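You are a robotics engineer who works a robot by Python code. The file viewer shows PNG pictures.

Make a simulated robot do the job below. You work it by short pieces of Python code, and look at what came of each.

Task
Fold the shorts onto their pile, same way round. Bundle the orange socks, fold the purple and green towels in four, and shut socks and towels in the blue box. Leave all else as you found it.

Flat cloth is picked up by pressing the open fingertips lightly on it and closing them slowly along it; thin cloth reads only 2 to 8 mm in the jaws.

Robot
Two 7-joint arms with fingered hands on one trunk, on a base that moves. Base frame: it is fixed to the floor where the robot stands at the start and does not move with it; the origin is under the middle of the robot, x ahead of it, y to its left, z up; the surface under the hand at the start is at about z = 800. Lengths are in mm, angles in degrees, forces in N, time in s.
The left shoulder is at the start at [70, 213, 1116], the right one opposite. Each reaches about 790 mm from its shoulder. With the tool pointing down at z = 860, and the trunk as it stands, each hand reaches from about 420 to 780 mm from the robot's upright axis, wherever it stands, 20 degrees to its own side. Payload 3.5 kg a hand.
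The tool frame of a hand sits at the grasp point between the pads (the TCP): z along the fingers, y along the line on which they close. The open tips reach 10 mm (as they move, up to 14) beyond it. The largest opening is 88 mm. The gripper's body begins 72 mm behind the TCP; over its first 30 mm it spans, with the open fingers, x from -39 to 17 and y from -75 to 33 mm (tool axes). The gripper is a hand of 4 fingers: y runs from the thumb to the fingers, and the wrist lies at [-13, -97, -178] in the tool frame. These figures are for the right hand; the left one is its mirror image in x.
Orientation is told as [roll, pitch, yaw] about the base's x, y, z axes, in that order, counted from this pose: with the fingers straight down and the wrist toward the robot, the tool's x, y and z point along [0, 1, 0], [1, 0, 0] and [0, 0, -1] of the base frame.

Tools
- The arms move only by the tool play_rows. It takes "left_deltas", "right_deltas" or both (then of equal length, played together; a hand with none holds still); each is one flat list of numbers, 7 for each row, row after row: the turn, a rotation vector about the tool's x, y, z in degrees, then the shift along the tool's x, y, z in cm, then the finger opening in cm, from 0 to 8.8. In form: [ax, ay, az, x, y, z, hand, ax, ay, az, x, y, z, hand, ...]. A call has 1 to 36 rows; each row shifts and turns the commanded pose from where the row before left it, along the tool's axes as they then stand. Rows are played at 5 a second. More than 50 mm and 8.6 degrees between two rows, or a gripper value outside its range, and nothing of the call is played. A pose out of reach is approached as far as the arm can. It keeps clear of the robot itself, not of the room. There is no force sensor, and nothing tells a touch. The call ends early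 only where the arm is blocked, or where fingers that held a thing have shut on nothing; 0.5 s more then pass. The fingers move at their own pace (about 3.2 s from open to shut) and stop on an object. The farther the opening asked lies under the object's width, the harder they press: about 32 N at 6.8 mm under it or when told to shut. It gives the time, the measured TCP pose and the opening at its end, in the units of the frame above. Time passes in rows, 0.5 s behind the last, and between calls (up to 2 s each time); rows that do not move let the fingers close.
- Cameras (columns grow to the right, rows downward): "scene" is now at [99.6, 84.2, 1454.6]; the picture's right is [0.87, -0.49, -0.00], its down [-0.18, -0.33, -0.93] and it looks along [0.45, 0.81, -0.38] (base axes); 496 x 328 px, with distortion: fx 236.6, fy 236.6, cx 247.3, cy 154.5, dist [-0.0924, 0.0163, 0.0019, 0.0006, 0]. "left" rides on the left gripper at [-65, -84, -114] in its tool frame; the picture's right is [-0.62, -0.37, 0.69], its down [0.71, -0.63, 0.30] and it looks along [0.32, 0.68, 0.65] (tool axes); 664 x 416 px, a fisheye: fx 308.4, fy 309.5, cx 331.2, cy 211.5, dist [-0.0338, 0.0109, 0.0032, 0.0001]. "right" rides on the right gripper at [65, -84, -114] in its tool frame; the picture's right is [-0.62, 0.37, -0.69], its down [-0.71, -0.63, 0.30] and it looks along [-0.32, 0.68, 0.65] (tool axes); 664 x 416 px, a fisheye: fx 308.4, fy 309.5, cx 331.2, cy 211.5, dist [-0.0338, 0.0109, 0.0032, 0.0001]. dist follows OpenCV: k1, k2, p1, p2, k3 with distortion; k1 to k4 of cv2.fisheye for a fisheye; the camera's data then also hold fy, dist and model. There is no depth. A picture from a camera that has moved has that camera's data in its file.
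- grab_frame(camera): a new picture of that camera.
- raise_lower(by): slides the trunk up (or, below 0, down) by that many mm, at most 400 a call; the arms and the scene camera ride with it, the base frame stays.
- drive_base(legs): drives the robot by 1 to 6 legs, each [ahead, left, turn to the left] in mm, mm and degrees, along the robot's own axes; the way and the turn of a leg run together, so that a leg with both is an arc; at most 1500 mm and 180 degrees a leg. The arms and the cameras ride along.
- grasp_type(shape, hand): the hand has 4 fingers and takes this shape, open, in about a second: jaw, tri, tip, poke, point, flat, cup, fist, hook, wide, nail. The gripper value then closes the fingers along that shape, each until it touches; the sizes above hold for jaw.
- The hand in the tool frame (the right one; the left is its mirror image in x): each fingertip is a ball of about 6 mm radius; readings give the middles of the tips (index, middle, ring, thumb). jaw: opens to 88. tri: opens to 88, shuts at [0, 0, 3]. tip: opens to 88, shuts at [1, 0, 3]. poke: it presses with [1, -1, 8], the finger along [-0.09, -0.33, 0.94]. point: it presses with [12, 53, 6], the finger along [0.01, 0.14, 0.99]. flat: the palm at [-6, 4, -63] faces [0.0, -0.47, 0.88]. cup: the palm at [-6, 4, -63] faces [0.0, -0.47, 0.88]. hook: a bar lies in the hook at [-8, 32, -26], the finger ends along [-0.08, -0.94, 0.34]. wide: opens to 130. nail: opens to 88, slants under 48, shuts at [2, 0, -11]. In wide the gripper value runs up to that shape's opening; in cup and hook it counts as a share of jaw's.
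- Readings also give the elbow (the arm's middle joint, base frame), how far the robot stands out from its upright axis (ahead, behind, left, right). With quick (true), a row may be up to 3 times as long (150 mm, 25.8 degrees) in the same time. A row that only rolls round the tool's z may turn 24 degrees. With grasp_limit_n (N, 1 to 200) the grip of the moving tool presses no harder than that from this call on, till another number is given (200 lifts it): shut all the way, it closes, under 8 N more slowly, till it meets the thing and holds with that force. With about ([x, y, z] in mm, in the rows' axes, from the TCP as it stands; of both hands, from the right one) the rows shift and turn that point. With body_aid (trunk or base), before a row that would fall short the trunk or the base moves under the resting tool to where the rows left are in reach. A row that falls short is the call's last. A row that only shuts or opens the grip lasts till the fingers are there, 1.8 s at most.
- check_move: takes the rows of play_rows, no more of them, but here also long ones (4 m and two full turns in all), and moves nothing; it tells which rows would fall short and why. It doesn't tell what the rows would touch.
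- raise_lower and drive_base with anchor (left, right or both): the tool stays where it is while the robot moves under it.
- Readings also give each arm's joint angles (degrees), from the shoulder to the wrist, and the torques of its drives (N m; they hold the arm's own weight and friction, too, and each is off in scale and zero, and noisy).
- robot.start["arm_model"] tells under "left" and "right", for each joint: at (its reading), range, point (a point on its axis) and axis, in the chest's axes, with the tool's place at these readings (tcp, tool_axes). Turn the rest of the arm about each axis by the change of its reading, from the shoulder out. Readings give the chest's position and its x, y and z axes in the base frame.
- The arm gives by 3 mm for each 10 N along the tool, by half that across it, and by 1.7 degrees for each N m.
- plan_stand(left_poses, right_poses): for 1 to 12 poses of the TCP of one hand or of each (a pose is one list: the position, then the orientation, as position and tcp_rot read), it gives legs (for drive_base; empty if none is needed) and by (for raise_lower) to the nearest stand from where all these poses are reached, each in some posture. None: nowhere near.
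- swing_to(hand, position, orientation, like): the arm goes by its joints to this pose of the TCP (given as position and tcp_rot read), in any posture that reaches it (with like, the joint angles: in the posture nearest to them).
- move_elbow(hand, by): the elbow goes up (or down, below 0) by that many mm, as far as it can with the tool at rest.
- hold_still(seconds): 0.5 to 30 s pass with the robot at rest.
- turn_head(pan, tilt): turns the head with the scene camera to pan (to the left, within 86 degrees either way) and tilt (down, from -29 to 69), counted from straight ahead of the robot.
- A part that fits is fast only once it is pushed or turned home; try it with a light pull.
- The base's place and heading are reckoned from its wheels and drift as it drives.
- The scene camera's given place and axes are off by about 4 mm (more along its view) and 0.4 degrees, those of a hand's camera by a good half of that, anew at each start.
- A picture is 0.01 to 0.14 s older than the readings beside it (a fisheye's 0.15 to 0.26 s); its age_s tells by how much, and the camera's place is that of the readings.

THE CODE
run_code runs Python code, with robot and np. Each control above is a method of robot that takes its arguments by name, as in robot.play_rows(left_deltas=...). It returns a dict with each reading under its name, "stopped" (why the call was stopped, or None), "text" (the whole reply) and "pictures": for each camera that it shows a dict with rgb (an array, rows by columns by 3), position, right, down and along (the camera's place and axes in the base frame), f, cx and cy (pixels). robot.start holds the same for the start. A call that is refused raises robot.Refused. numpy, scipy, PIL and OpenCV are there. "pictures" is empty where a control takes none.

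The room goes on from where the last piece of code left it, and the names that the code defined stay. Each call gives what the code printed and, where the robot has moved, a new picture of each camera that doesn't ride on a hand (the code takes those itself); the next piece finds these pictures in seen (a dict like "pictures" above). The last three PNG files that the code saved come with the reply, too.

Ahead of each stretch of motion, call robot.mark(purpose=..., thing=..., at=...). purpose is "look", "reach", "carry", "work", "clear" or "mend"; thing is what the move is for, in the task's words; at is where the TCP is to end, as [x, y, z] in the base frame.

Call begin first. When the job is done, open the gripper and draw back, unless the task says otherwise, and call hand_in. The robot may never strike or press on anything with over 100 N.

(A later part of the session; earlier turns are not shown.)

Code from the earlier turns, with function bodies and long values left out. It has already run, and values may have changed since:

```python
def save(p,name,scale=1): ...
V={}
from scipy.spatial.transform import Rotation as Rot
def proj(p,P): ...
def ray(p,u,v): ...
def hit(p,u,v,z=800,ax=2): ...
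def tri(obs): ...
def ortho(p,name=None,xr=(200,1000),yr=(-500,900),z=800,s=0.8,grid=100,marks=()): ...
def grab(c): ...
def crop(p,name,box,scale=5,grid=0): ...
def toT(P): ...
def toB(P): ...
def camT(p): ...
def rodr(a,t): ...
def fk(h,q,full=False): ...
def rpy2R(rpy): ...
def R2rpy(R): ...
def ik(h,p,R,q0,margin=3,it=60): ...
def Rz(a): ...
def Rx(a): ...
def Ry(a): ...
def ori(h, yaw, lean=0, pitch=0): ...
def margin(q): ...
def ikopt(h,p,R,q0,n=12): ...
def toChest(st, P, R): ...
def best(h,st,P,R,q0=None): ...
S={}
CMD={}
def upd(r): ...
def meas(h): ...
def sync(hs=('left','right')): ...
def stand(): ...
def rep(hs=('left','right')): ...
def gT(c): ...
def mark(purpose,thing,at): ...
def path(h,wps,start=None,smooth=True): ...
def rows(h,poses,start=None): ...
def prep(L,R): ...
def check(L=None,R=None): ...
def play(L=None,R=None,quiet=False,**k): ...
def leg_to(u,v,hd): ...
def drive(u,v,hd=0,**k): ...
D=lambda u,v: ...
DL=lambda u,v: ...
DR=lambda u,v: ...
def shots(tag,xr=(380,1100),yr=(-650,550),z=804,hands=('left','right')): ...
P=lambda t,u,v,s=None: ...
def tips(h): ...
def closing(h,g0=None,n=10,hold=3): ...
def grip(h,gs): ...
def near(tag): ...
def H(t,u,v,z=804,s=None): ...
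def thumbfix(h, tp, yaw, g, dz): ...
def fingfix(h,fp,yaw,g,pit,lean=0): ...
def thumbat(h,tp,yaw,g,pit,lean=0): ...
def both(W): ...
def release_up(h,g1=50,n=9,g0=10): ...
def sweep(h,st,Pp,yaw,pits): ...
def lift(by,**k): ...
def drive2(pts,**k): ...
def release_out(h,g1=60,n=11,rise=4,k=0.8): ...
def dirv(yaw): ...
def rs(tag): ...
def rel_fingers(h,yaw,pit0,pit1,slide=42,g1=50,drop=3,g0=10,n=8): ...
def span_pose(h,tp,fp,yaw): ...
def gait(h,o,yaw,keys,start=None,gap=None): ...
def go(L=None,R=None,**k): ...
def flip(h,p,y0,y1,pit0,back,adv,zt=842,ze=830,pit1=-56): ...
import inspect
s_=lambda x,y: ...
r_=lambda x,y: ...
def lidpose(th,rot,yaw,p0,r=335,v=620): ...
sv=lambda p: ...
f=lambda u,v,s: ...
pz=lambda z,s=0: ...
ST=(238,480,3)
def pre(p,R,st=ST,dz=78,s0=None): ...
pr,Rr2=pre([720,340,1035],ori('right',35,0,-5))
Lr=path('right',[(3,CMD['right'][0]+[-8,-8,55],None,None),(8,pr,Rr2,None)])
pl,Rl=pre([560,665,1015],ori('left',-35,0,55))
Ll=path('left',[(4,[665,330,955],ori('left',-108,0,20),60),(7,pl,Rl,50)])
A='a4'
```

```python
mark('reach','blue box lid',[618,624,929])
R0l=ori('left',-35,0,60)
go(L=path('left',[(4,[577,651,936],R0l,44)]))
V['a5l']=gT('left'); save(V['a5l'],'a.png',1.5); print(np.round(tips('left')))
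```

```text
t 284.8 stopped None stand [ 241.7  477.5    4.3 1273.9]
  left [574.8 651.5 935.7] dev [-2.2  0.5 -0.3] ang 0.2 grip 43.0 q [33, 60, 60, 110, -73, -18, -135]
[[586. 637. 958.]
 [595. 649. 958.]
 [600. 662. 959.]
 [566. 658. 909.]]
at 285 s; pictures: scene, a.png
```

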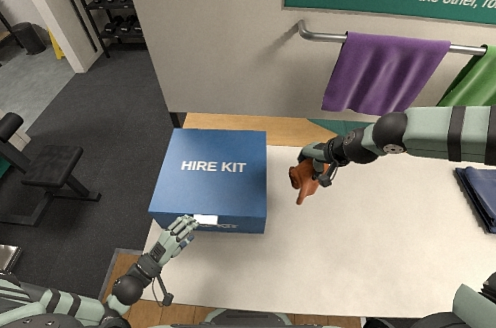

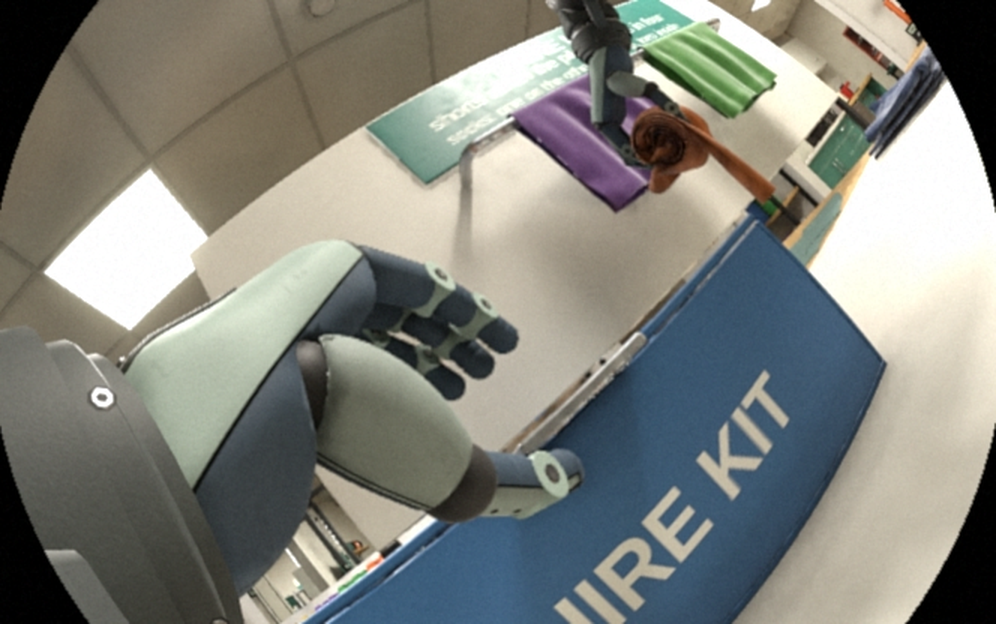

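```python
print(V['a5l']['position'])
print('tab FR top',tri([P('a4l',744,418),P('a5l',639,332)]),'bottom',tri([P('a4l',751,424),P('a5l',646,339)]))
print('lid FR',tri([P('a4l',812,278),P('a5l',751,213)]),'box FRB',tri([P('a4l',912,404),P('a5l',886,364)]))
print('sign',tri([P('a4l',447,192),P('a5l',426,185)]))
HU,HZ=960.,929.
def arcp(th,rot,r,v=626):
    a=np.radians(th); return np.array([HU-r*np.cos(a),v+0.028*(343-r*np.cos(a)),HZ+r*np.sin(a)]), Rot.from_euler('y',rot,degrees=True).as_matrix()@R0l
ths=np.array([0,1.5,4,8,13,18,24,30,36,42,48,54,60,66,72,78,83,87,90.])
rot=np.interp(ths,[0,30,50,75,95],[0,-1,6,22,35]); rr=np.interp(ths,[0,50,90],[342,342,337])
LA=[(*arcp(t_,ro,r_2),12.) for t_,ro,r_2 in zip(ths,rot,rr)]
Lin=path('left',[(3,arcp(0,0,342)[0],R0l,44)])
check(L=Lin+LA)
```

```text
[422.5 679.3 919.9]
tab FR top (array([604.1, 587.8, 925.7]), [0.7, 0.7]) bottom (array([601.7, 588.7, 921.3]), [0.4, 0.4])
lid FR (array([628.4, 457.9, 926.2]), [0.8, 0.8]) box FRB (array([628.1, 456.7, 790.8]), [0.0, 0.0])
sign (array([1001.2,  454. , 1326.1]), [0.3, 0.3])
left n 22 max step 36 mm 3.9 deg
every row is in reach
left fingertips at the last pose, as now bent (base frame): [[637.0, 970.0, 1278.0], [638.0, 983.0, 1274.0], [638.0, 997.0, 1272.0], [589.0, 971.0, 1248.0]]
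at 285 s; pictures: scene
```

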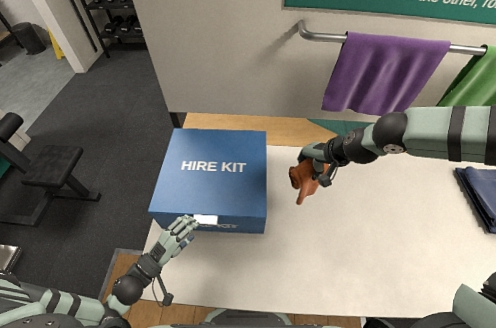

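```python
HU,HZ=960.,922.
def arcp(th,rot,r,v=624,off=5):
    a=np.radians(th); return np.array([HU-r*np.cos(a)+off*np.sin(a),v+0.028*(340-r*np.cos(a)),HZ+r*np.sin(a)+off*np.cos(a)]), Rot.from_euler('y',rot,degrees=True).as_matrix()@R0l
Lin=path('left',[(2,[600,637,929],R0l,40),(2,arcp(0,0,338)[0],R0l,32),(1,None,None,24),(1,None,None,18)])
go(L=Lin,grasp_limit_n=6)
V['a6l']=gT('left'); crop(V['a6l'],'a.png',(250,180,450,380),5); print(np.round(tips('left')))
```

```text
t 287.7 stopped None stand [ 241.7  477.5    4.3 1273.9]
  left [620.3 624.2 926.7] dev [-1.7  0.2 -0.3] ang 0.2 grip 18.5 q [35, 53, 64, 105, -69, -12, -133]
[[626. 615. 939.]
 [635. 625. 941.]
 [640. 638. 940.]
 [616. 627. 914.]]
at 288 s; pictures: scene, a.png
```

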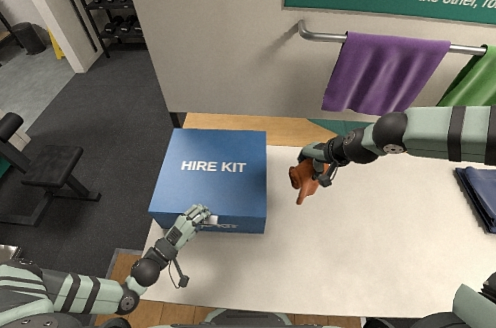

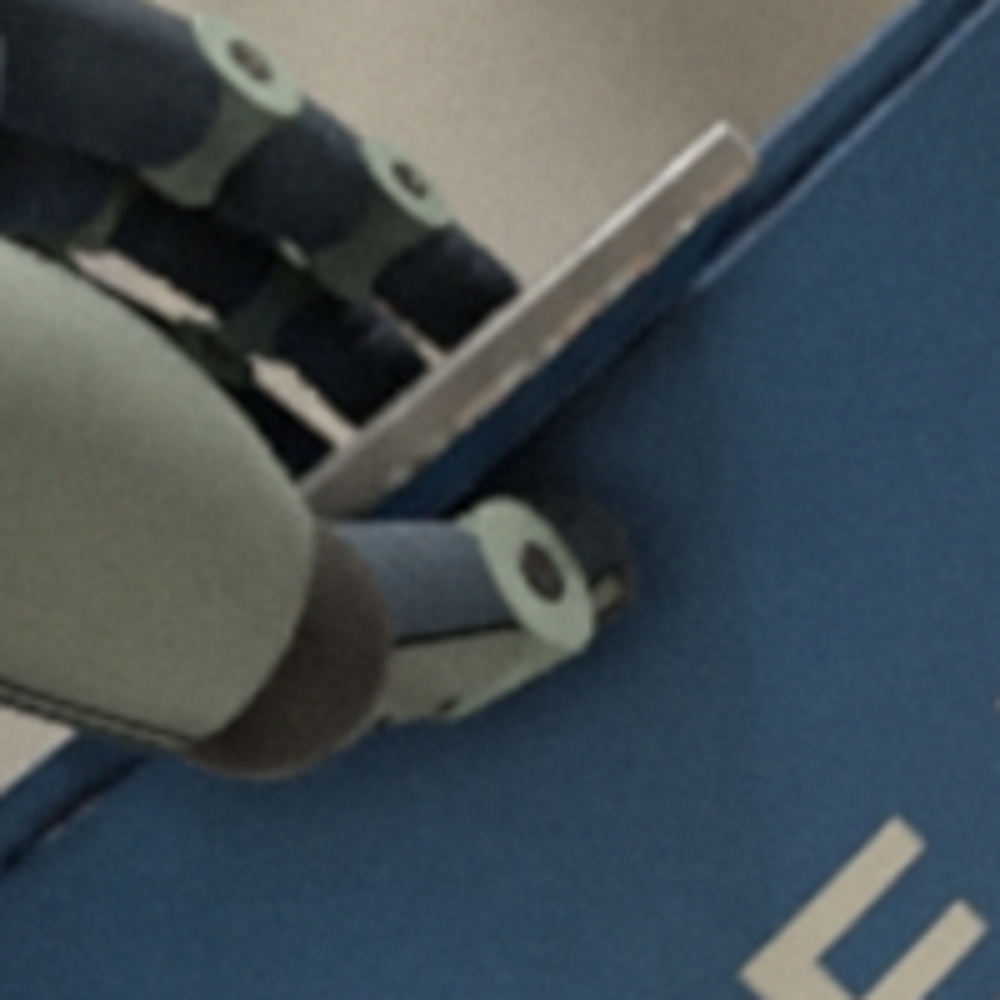

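```python
mark('work','blue box lid',arcp(92,34,332)[0])
def lidrows(ths,g=18.):
    ths=np.array(ths,float); rot=np.interp(ths,[0,30,50,75,95,105],[0,0,7,22,35,40]); rr=np.interp(ths,[0,8,50,90],[338,336,335,332])
    return [(*arcp(t_,ro,r_2),g) for t_,ro,r_2 in zip(ths,rot,rr)]
go(L=lidrows([1.5,4,8,13,18,23,27,30]))
shots('a7',hands=('left','right'))
```

```text
t 289.7 stopped None stand [ 241.7  477.5    4.3 1274. ]
  left [ 669.8  626.1 1093.4] dev [-2.2  0.8 -0.7] ang 0.1 grip 18.4 q [59, 70, 69, 133, -48, 5, -132]
at 290 s; pictures: scene, a.png, b.png, c.png
```

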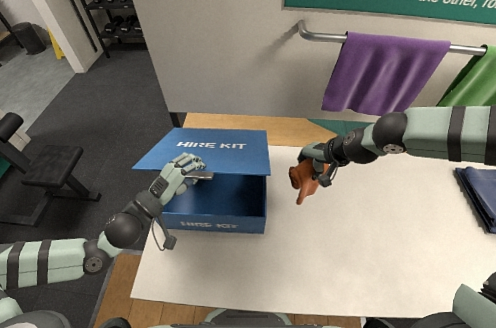

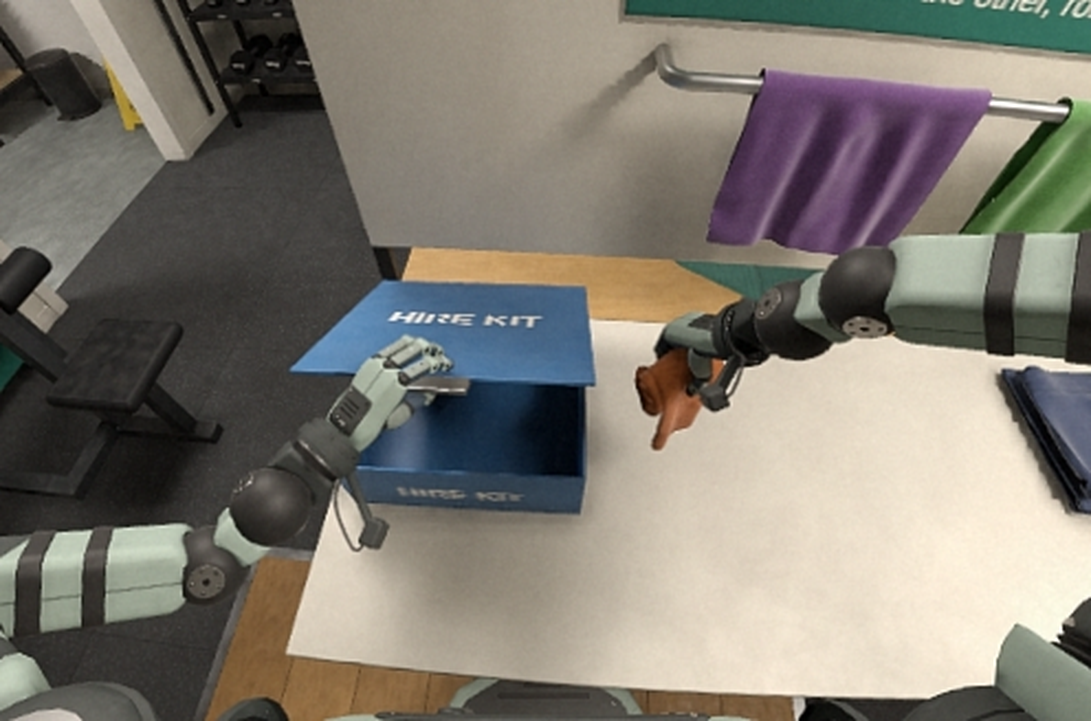

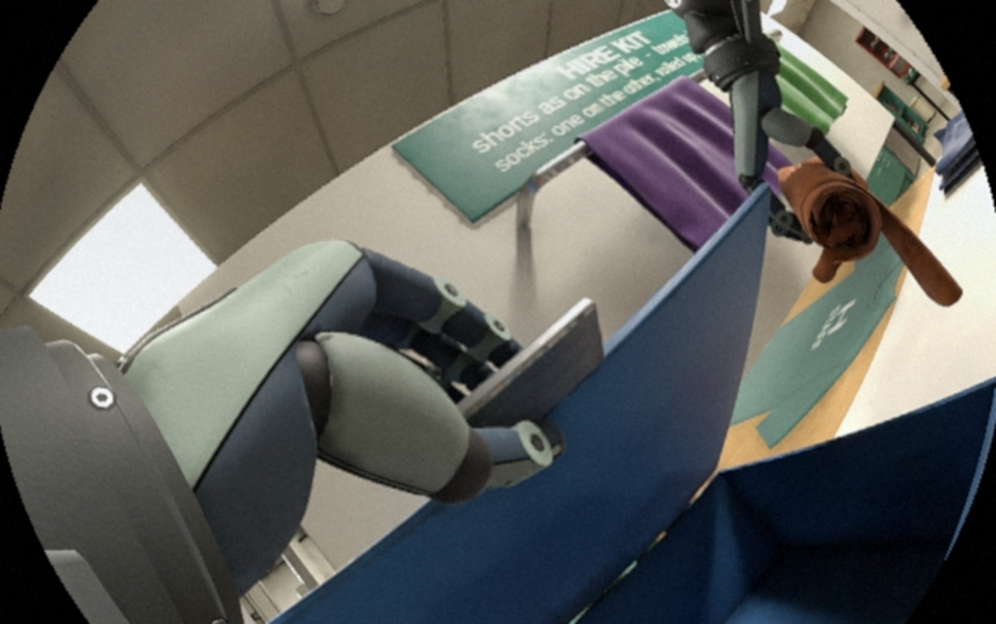

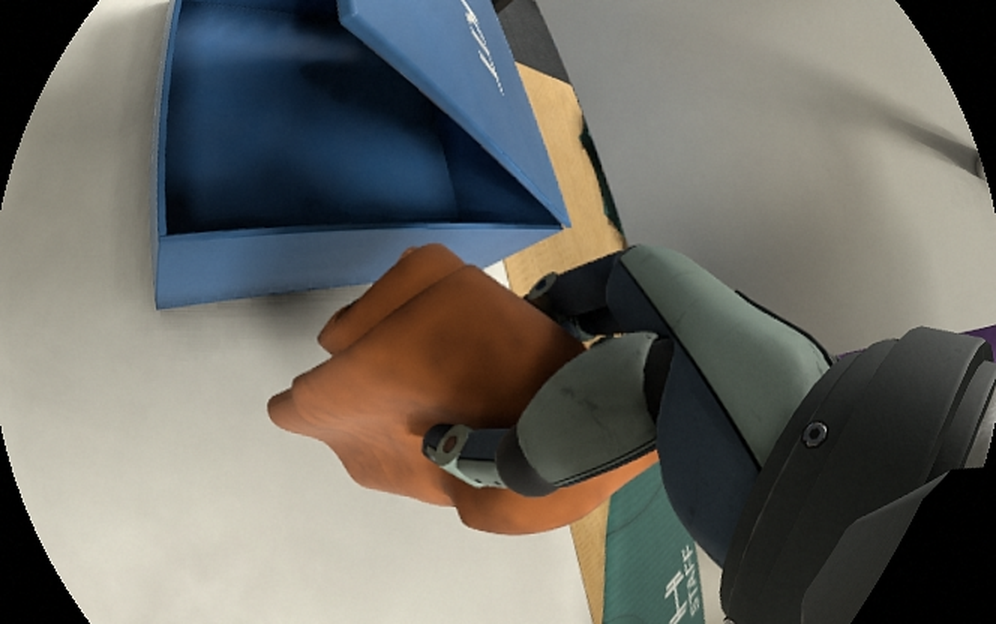

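```python
go(L=lidrows([33,38,44,50,56,62,68,74,80,85,89,92,94]))
shots('a8',hands=('left','right')); print(np.round(tips('left')))
```

```text
t 292.9 stopped None stand [ 241.3  477.6    4.3 1273.9]
  left [ 979.   633.5 1255.8] dev [-9.1 -0.6  3. ] ang 0.9 grip 19.1 q [104, 21, 80, 40, 24, -27, -67]
[[ 990.  624. 1263.]
 [ 995.  636. 1257.]
 [ 995.  651. 1253.]
 [ 966.  638. 1246.]]
at 295 s; pictures: scene, a.png, b.png, c.png
```

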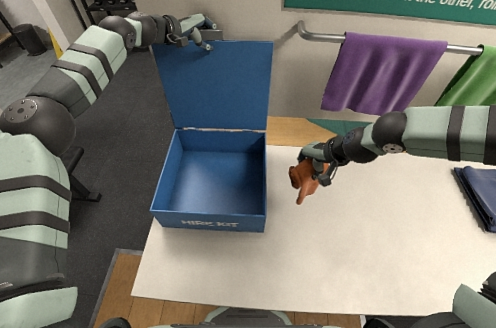

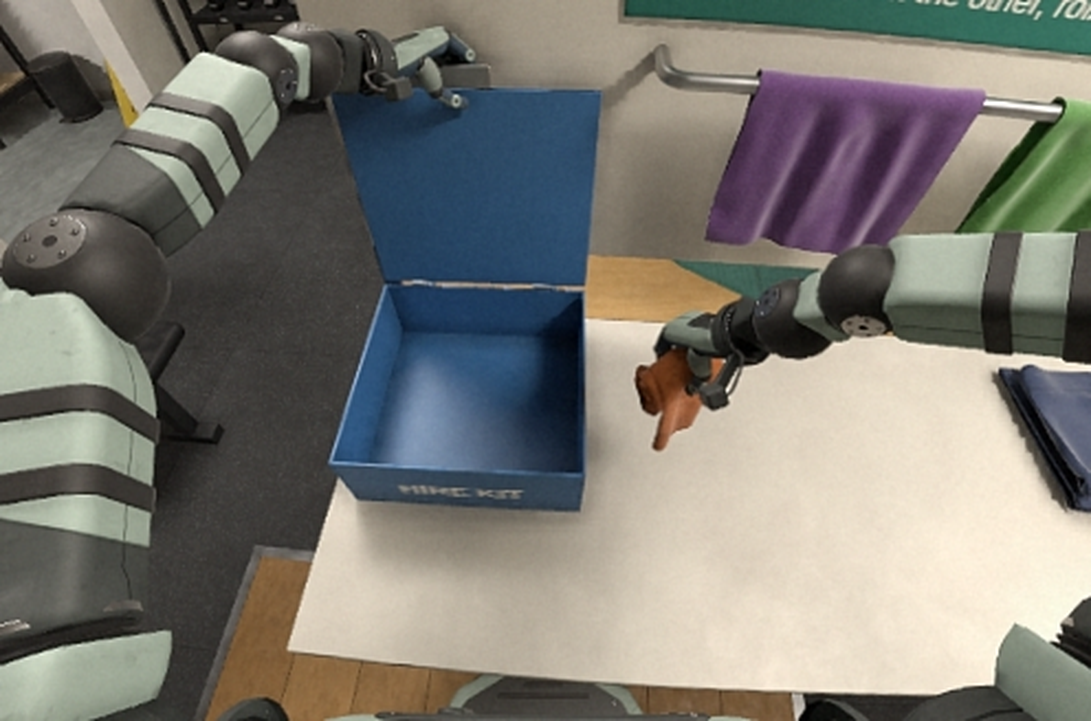

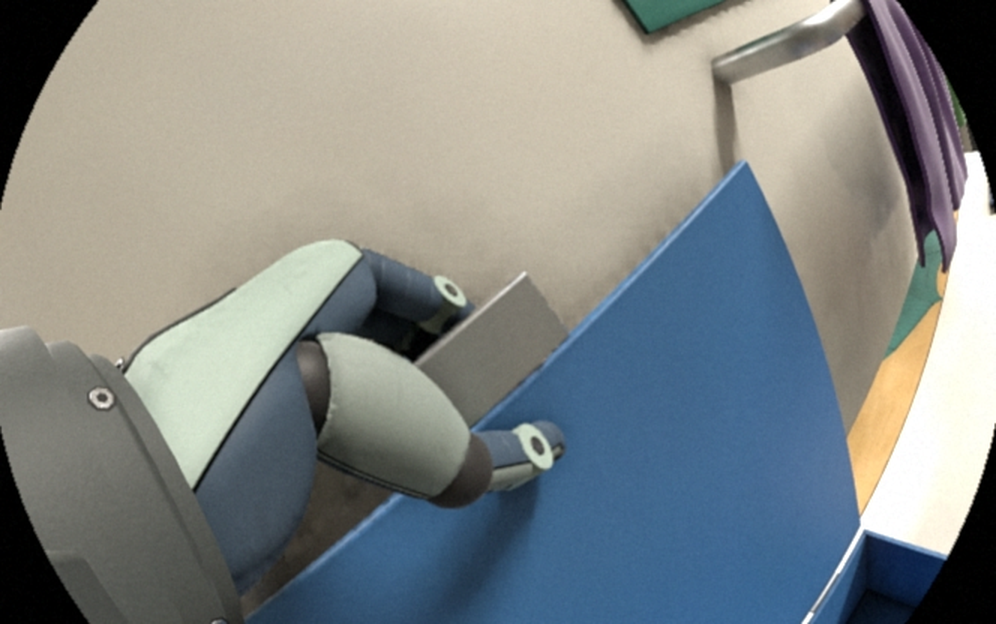

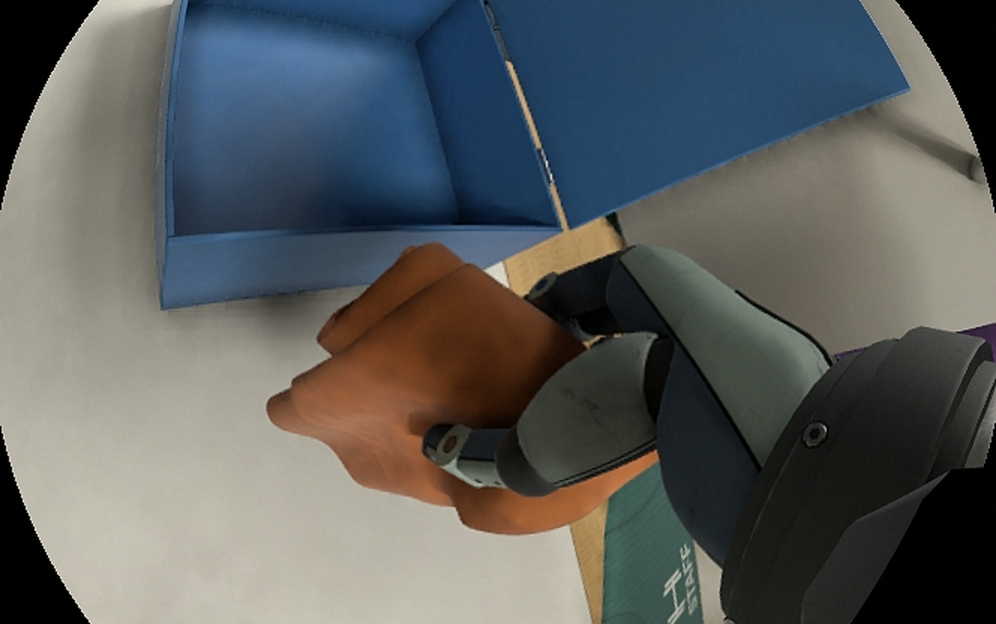

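```python
print(np.round(S['left_joint torques'],1))
go(L=path('left',[(1,CMD['left'][0]+[-9,0,1],None,None)]))
print(np.round(S['left_joint torques'],1))
shots('a9',hands=('left','right'))
print('sign',tri([P('a8l',645,34),P('a7l',472,224),P('a5l',426,185),P('a4l',447,192)]))
print('lid corner',tri([P('a8l',745,162),P('a8r',910,90),P('a8',600,91)]))
print('hinge corner',tri([P('a8l',862,527),P('a8r',566,228)]))
```

```text
[22.1  0.3  7.  -3.1 -3.7  3.8  0. ]
t 295.5 stopped None stand [ 242.   477.5    4.3 1274. ]
  left [ 973.   632.7 1251.1] dev [-6.2 -1.5 -2.7] ang 0.5 grip 19.4 q [104, 25, 81, 47, 24, -23, -66]
[27.5  0.  10.1 -3.4 -4.9  3.4 -0.1]
sign (array([1021.4,  447.4, 1339.9]), [2.9, 4.3, 0.9, 3.5])
lid corner (array([ 989.2,  467.4, 1260.6]), [4.1, 5.2, 6.6])
hinge corner (array([960.3, 467.9, 930.5]), [2.6, 2.6])
at 297 s; pictures: scene, a.png, b.png, c.png
```

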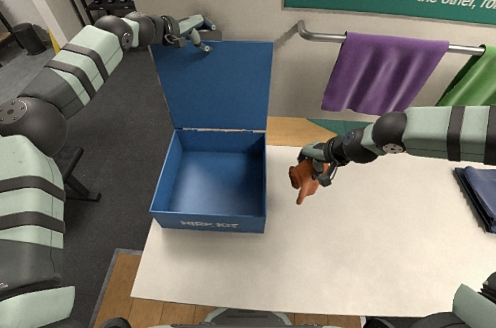

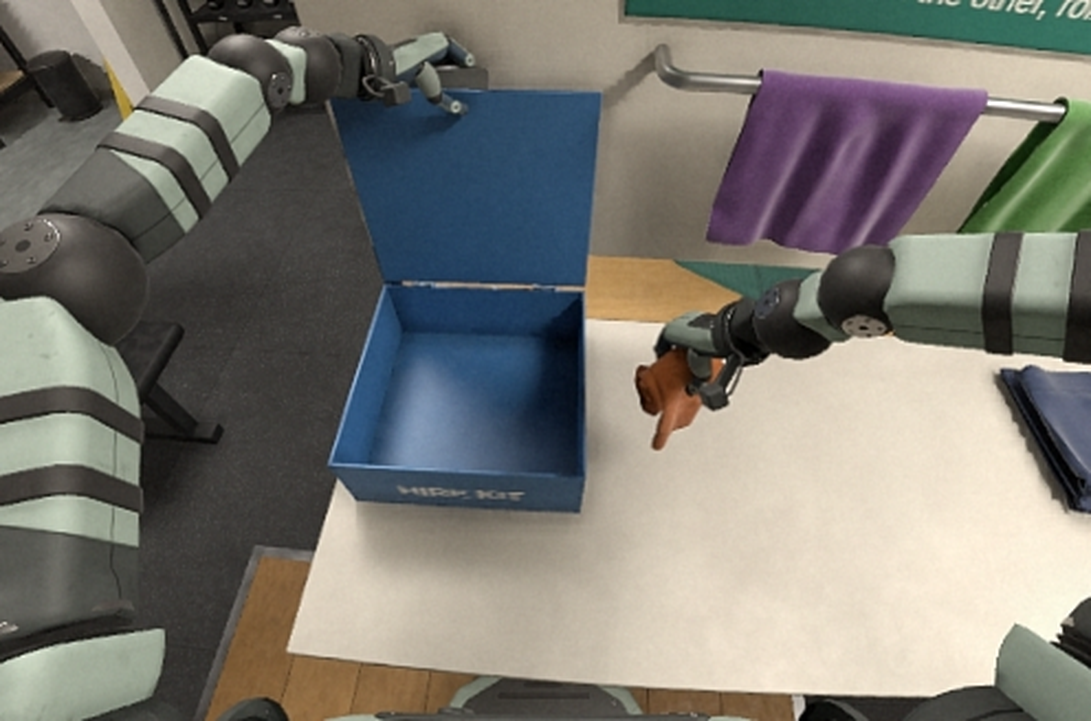

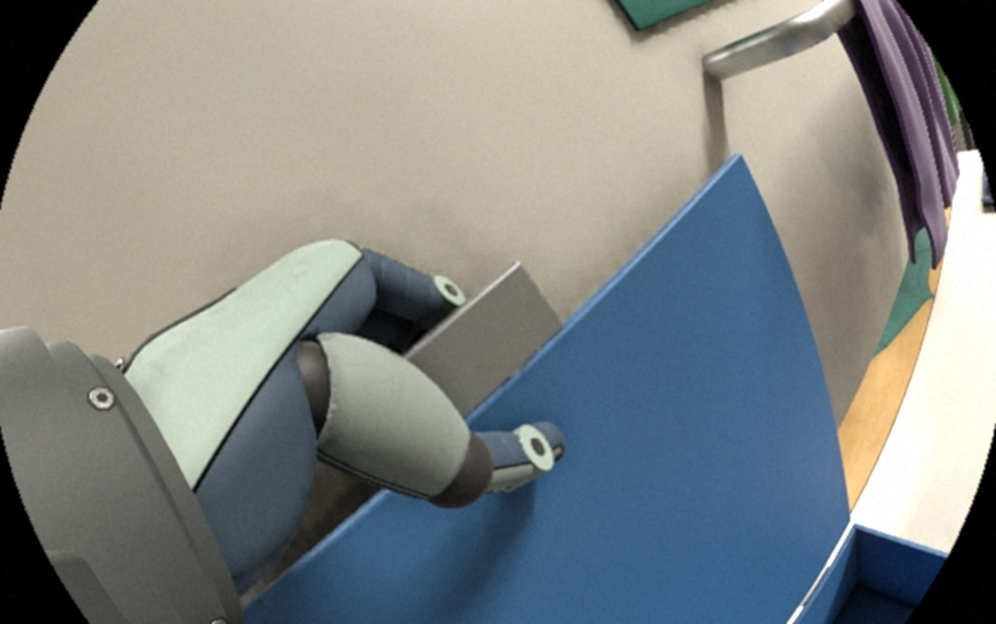

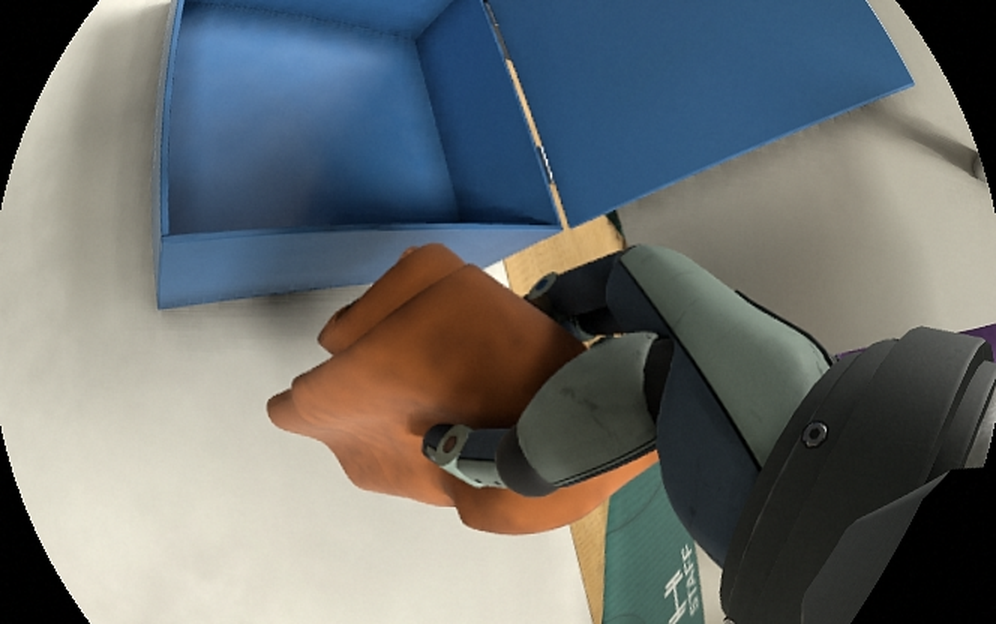

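```python
p0,Ra,_=CMD['left']
mark('clear','blue box lid',[880,640,1335])
Lq=path('left',[(1,p0+[-5,0,2],None,28),(3,p0+[-4,0,52],None,28),(2,p0+[-25,0,72],None,34)])
go(L=Lq)
shots('b0',hands=('left','right'))
```

```text
t 298.9 stopped None stand [ 241.7  477.5    4.3 1274.5]
  left [ 951.5  635.4 1324.4] dev [-2.7  1.2 -1.4] ang 0.2 grip 33.1 q [112, 27, 85, 50, 34, -24, -66]
at 299 s; pictures: scene, a.png, b.png, c.png
```

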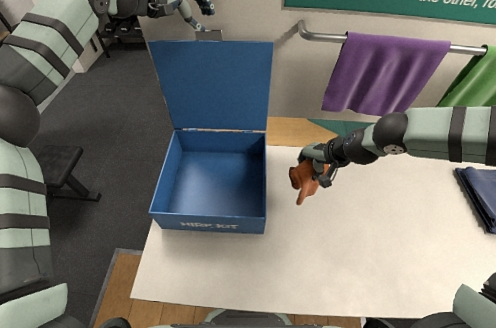

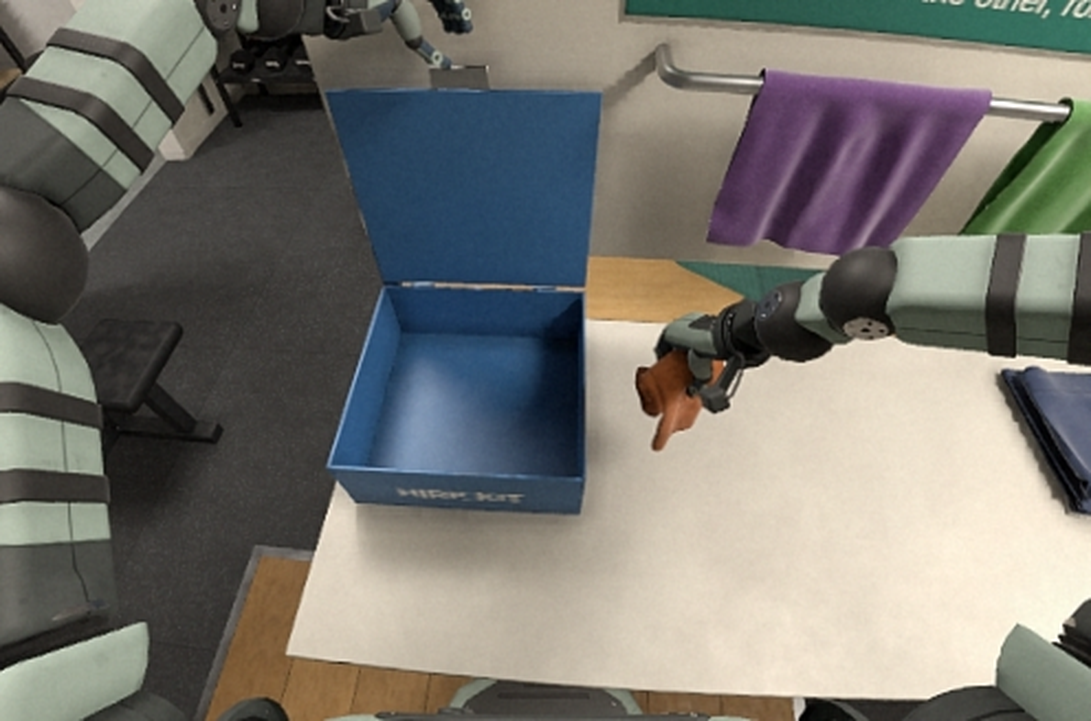

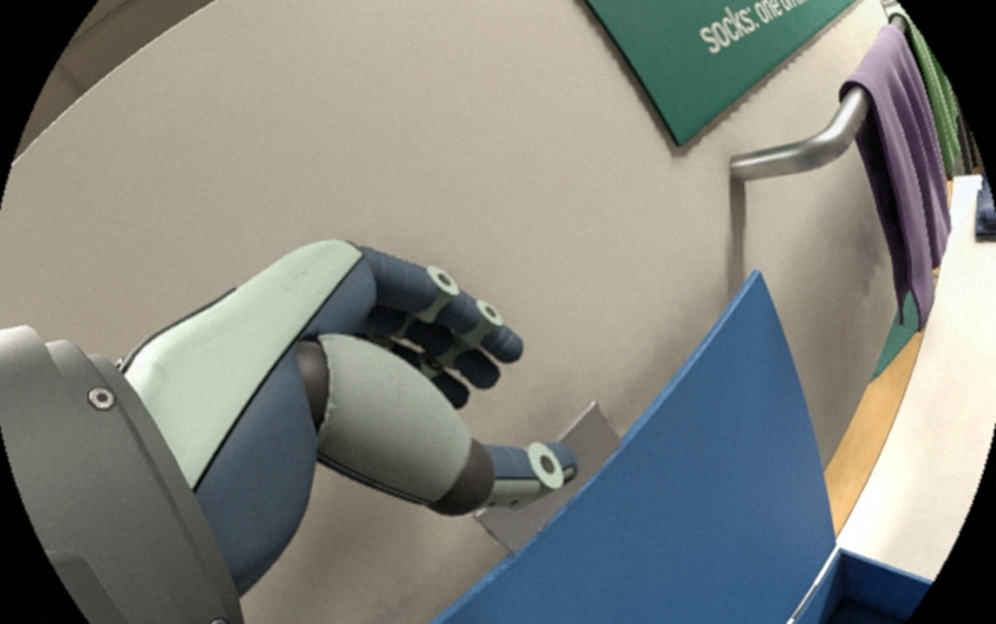

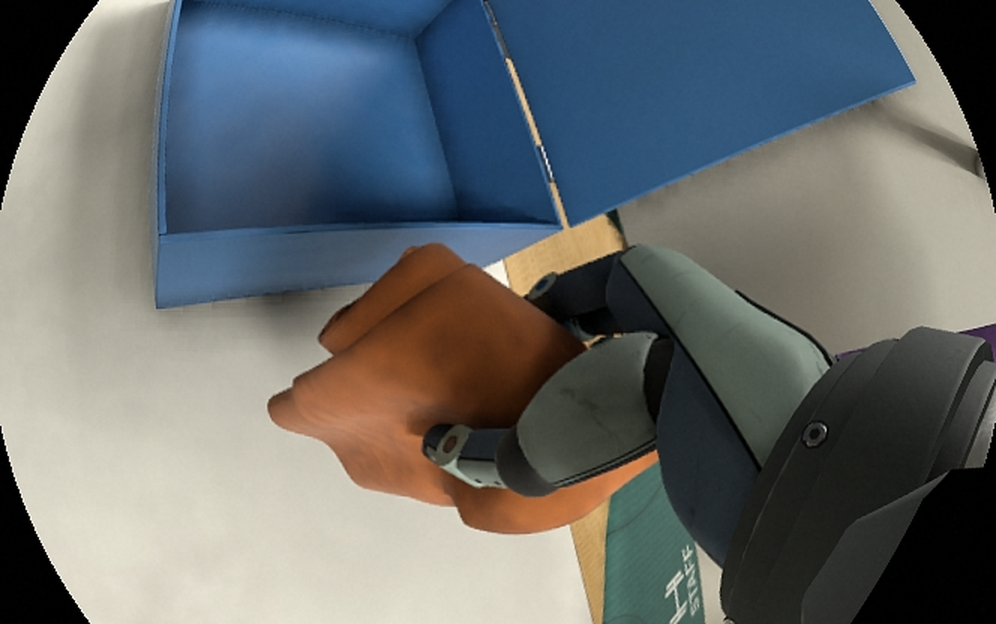

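```python
st=stand(); q0=np.array(S['right_joint angles'])
print(robot.start['arm_model']['right'].keys() if isinstance(robot.start['arm_model']['right'],dict) else '')
for yw in (0,20,45,70,90):
    print(yw,[(pt,round(best('right',st,np.array([712,545,832.]),ori('right',yw,0,pt))[0])) for pt in (-20,-30,-40,-50,-60)])
print(best('right',st,np.array([712,545,832.]),ori('right',70,0,-40)))
# tail
print(tri([P('a4l',810,238),P('a5l',768,198),P('a7l',955,303)]), meas('right')[0], np.round(tips('right')))
```

```text
dict_keys(['at', 'range', 'point', 'axis', 'slides', 'tcp', 'tool_axes', 'A', 'P', 'R'])
0 [(-20, 19), (-30, 14), (-40, 3), (-50, -19), (-60, -24)]
20 [(-20, 22), (-30, 13), (-40, -8), (-50, -38), (-60, -38)]
45 [(-20, 23), (-30, 12), (-40, -29), (-50, -52), (-60, -60)]
70 [(-20, 21), (-30, 10), (-40, -30), (-50, -60), (-60, -65)]
90 [(-20, 20), (-30, 9), (-40, -15), (-50, -14), (-60, -32)]
(np.float64(-29.704157419674587), array([ 81.2, -20. ,  42. ,  43.1,  52.7, -26.1, -80.7]))
(array([694. , 356.1, 924.7]), [0.9, 1.2, 1.3]) [ 722.4  351.2 1037. ] [[ 734.  366. 1033.]
 [ 743.  355. 1033.]
 [ 748.  341. 1035.]
 [ 706.  339. 1036.]]
at 299 s; pictures: none, as the robot has not moved
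```

```python
mark('carry','orange socks',[700,565,838])
Ll=path('left',[(8,[880,620,1368],ori('left',-6,0,30),50)])
Lr=path('right',[(3,[745,410,1066],ori('right',28,0,-4),None),(4,[800,545,1045],ori('right',12,0,-2),None),(4,[812,565,925],ori('right',5,0,-2),None),(2,[800,565,898],None,None),(3,[748,565,865],ori('right',4,0,-5),None)])
go(Ll,Lr)
V['b1']=gT('scene'); V['b1r']=gT('right'); crop(V['b1'],'a.png',(140,100,320,250),5); save(V['b1r'],'b.png',1.5)
```

```text
t 303.4 stopped None stand [ 241.7  477.5    4.3 1274.3]
  left [ 877.5  619.9 1366.5] dev [-2.5 -0.1 -1.5] ang 0.2 grip 50.2 q [129, 28, 82, 84, 58, 16, -44]
  right [749.3 566.2 868.1] dev [1.3 1.2 3.1] ang 0.2 grip 26.6 q [93, -14, 44, 74, 47, 18, 3]
at 305 s; pictures: scene, a.png, b.png
```

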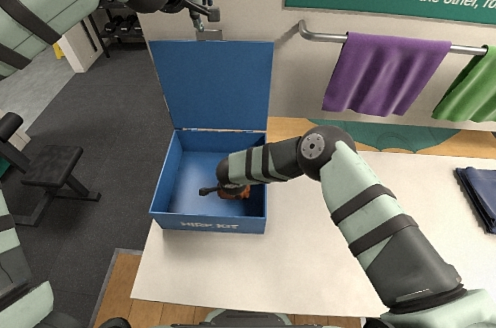

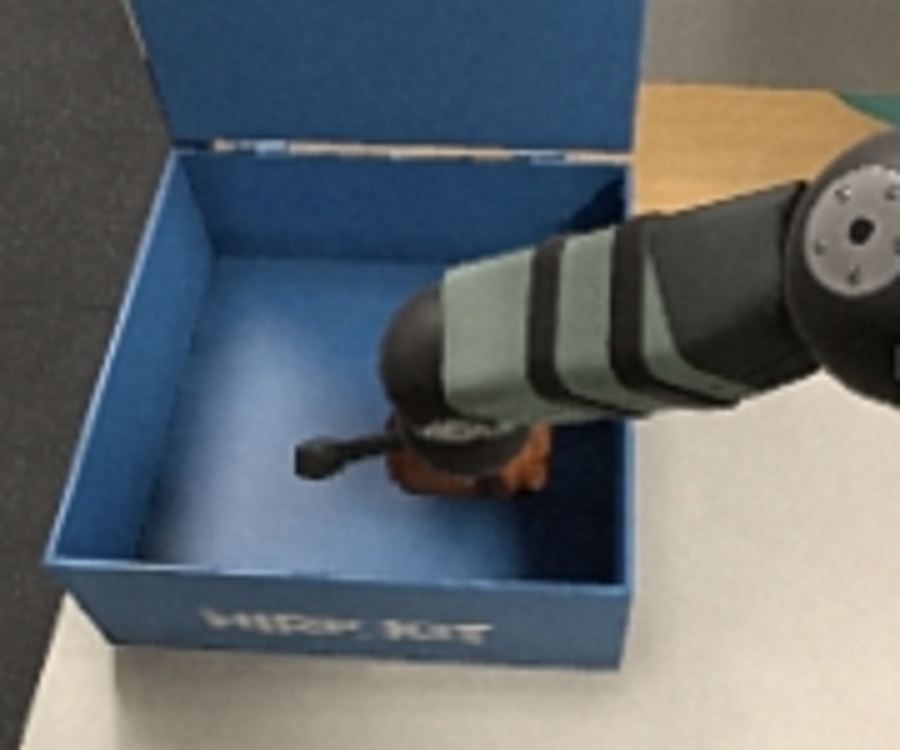

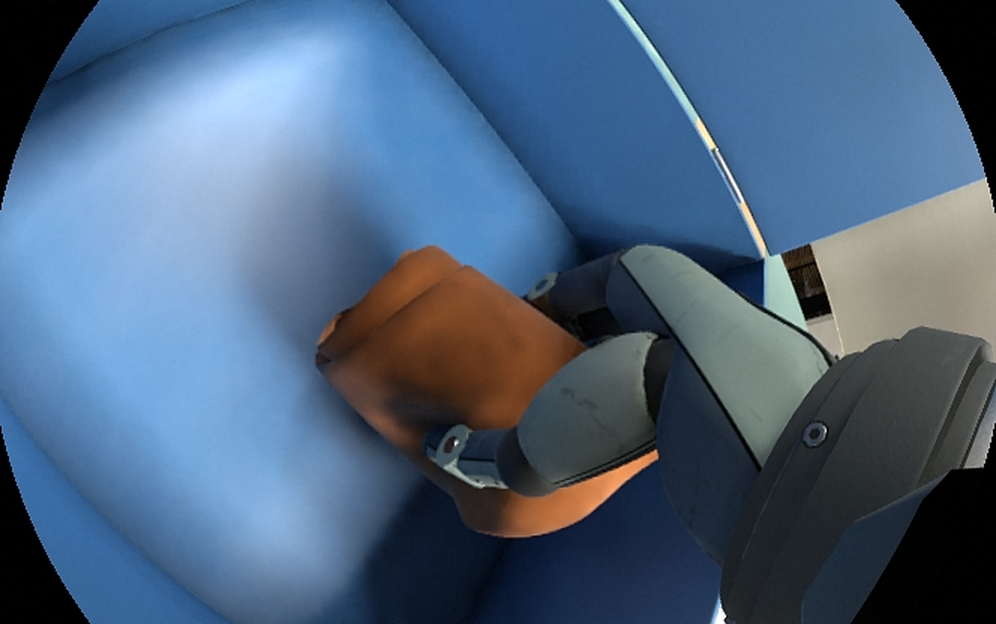

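```python
Lr=path('right',[(2,[718,565,848],ori('right',3,0,-14),None),(2,[699,565,831],ori('right',2,0,-22),None),(2,[703,565,824],ori('right',2,0,-31),None)])
go(R=Lr)
print(np.round(tips('right')))
V['b2']=gT('scene'); V['b2r']=gT('right'); V['b2l']=gT('left'); crop(V['b2'],'a.png',(140,100,320,250),5); save(V['b2r'],'b.png',1.5); save(V['b2l'],'c.png',1.5)
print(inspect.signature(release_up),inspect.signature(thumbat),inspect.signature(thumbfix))
```

```text
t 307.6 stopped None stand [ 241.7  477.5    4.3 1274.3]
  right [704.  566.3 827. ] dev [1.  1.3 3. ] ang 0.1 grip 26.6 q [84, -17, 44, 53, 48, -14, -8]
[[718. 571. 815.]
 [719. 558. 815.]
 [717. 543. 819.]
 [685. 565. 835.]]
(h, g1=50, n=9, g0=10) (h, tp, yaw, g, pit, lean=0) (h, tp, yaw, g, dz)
at 308 s; pictures: scene, a.png, b.png, c.png
```

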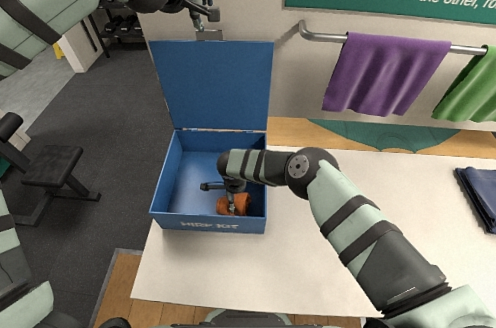

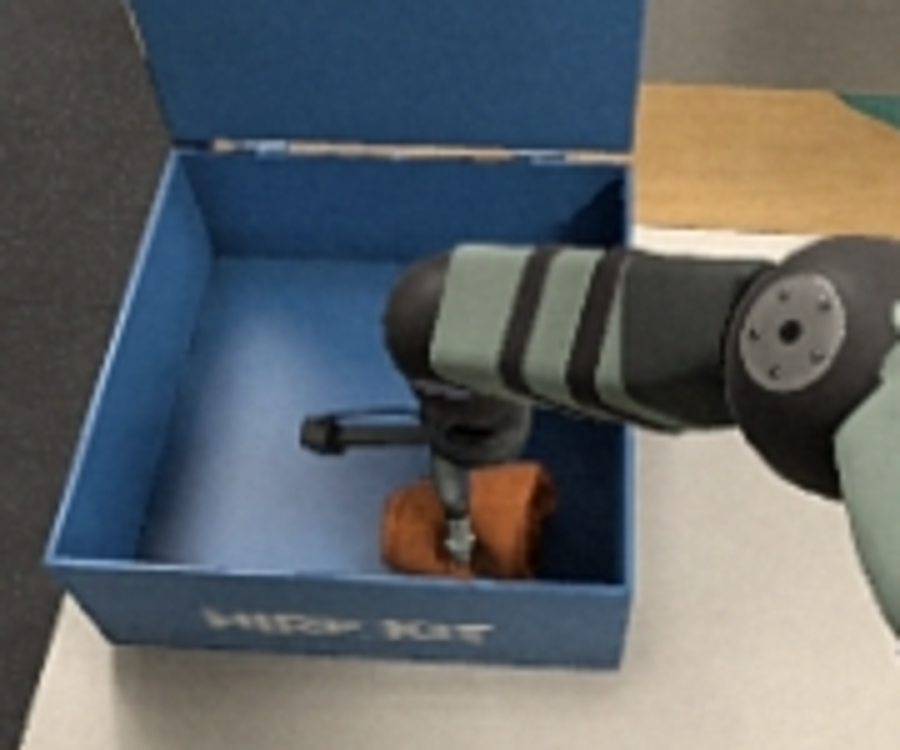

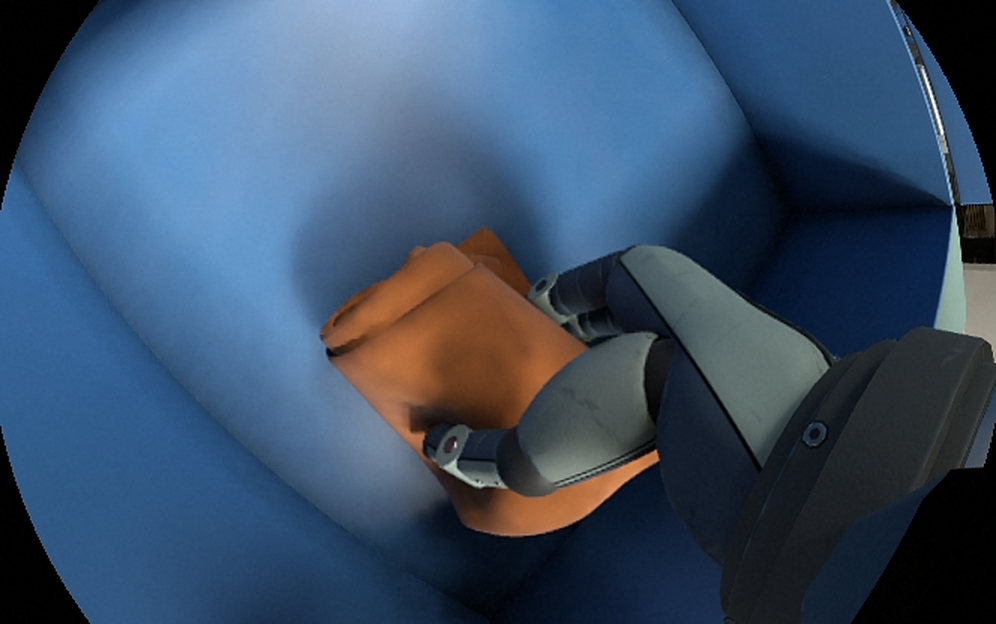

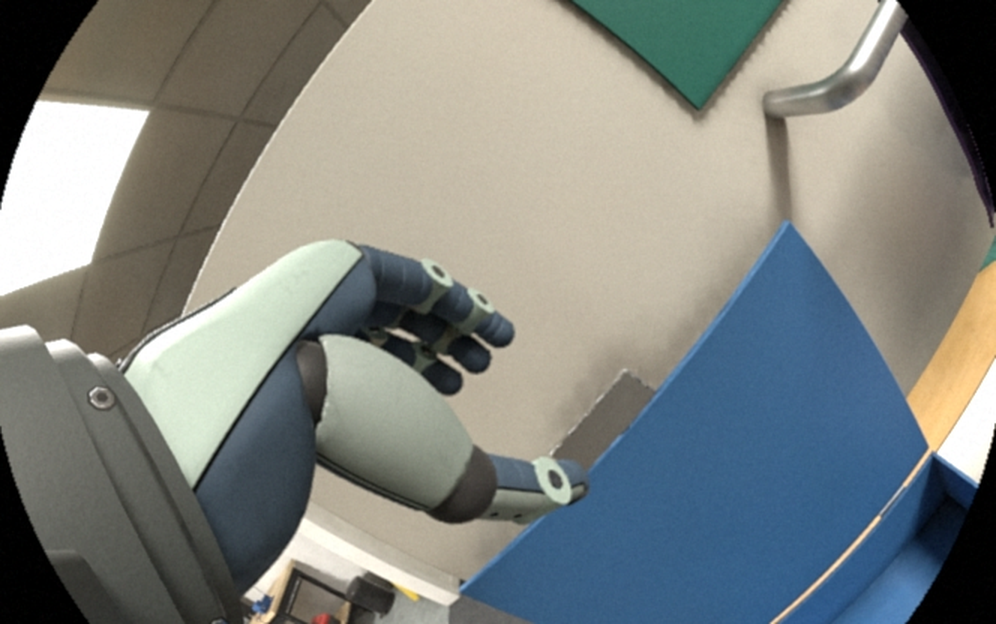

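```python
print('cuff tip',H('b2r',485,229,806))
mark('clear','orange socks',[740,565,990])
Lr=[]
for tu,tz,fu,fz in [(686,835,724,815),(687,836,731,815),(689,837,738,816),(691,838,745,817),(694,839,753,818),(697,840,761,820),(701,841,769,823),(705,841,777,826),(708,841,783,829)]:
    sp=span_pose('right',np.array([tu-1,564,tz-3.]),np.array([fu-1,564+(fu-tu)*.035,fz-3.]),2); Lr.append(sp)
print([(p_.round().tolist(),round(g_)) for p_,R_,g_ in Lr])
go(R=Lr)
V['b3']=gT('scene'); V['b3r']=gT('right'); crop(V['b3'],'a.png',(140,100,320,250),5); save(V['b3r'],'b.png',1.5); print(np.round(tips('right')))
```

```text
cuff tip [753.  603.7 806. ]
[([705.0, 565.0, 824.0], 31), ([709.0, 565.0, 825.0], 37), ([713.0, 565.0, 826.0], 41), ([718.0, 565.0, 827.0], 46), ([723.0, 565.0, 828.0], 51), ([729.0, 565.0, 829.0], 55), ([735.0, 565.0, 831.0], 58), ([740.0, 565.0, 833.0], 62), ([745.0, 565.0, 834.0], 64)]
t 309.9 stopped None stand [ 241.7  477.5    4.3 1274.3]
  right [745.9 566.7 837.3] dev [1.  1.3 2.8] ang 0.2 grip 64.6 q [88, -16, 42, 67, 45, 14, 2]
[[783. 573. 828.]
 [784. 560. 828.]
 [784. 545. 832.]
 [708. 566. 839.]]
at 310 s; pictures: scene, a.png, b.png
```

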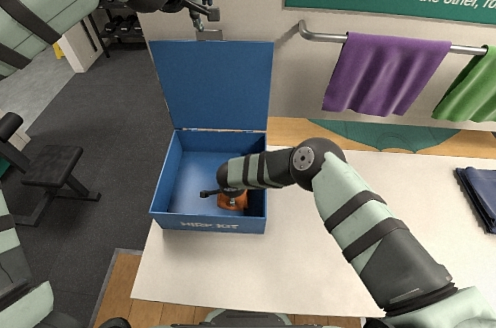

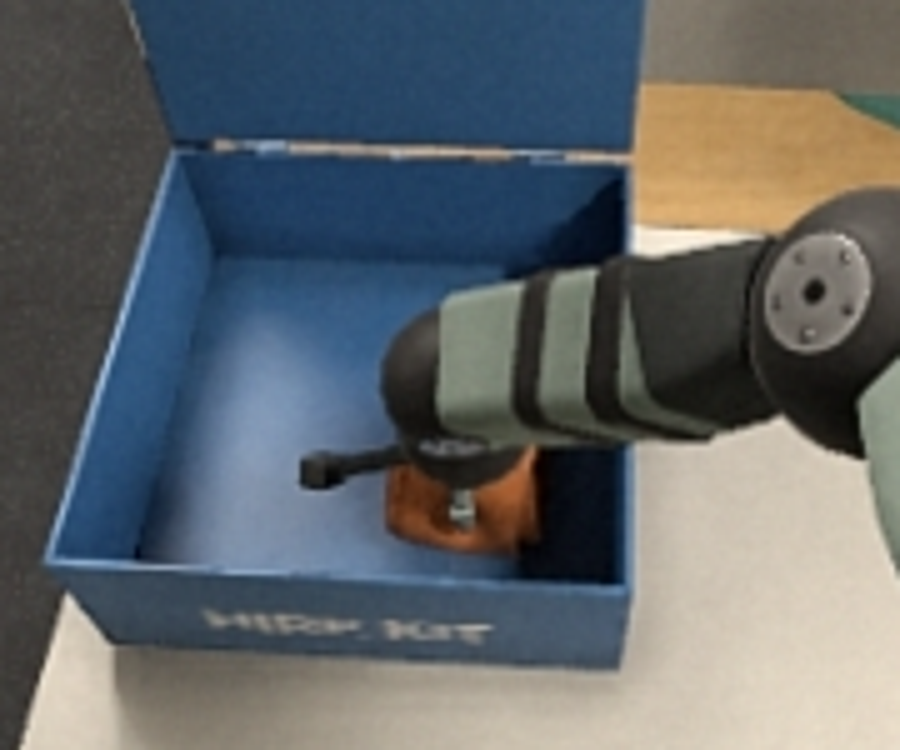

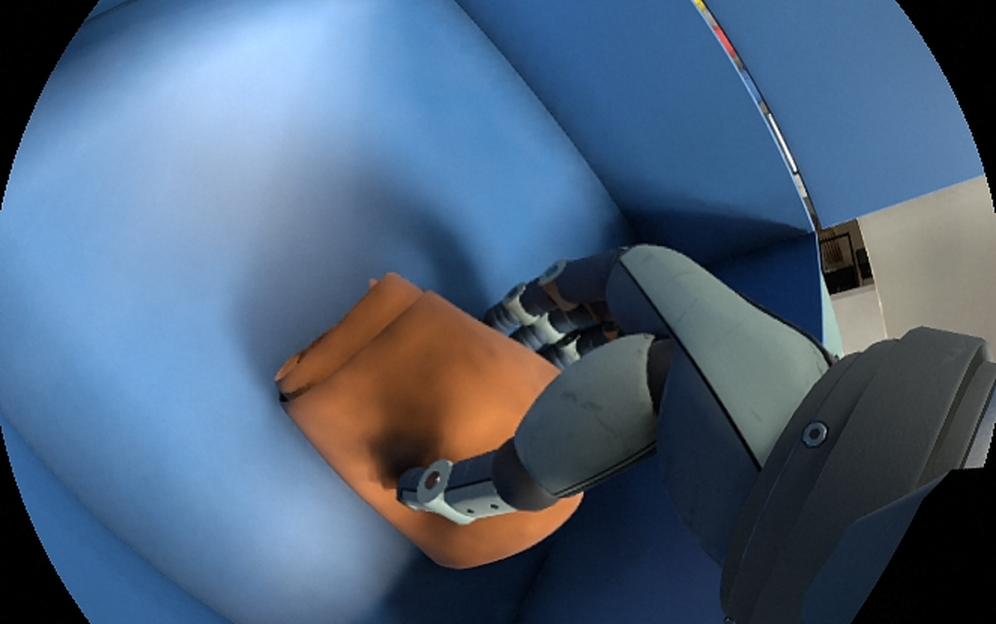

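```python
p0=CMD['right'][0]
go(R=path('right',[(2,p0+[-1,0,16],None,76),(3,[752,560,930],ori('right',4,0,-2),80)]))
V['b4']=gT('scene'); V['b4r']=gT('right'); crop(V['b4'],'a.png',(140,100,320,250),5); save(V['b4r'],'b.png',1.5)
```

```text
t 311.7 stopped None stand [ 241.7  477.5    4.3 1273.2]
  right [752.8 560.6 933. ] dev [0.8 0.6 3. ] ang 0.2 grip 80.6 q [103, -10, 49, 85, 52, 19, 8]
at 312 s; pictures: scene, a.png, b.png
```

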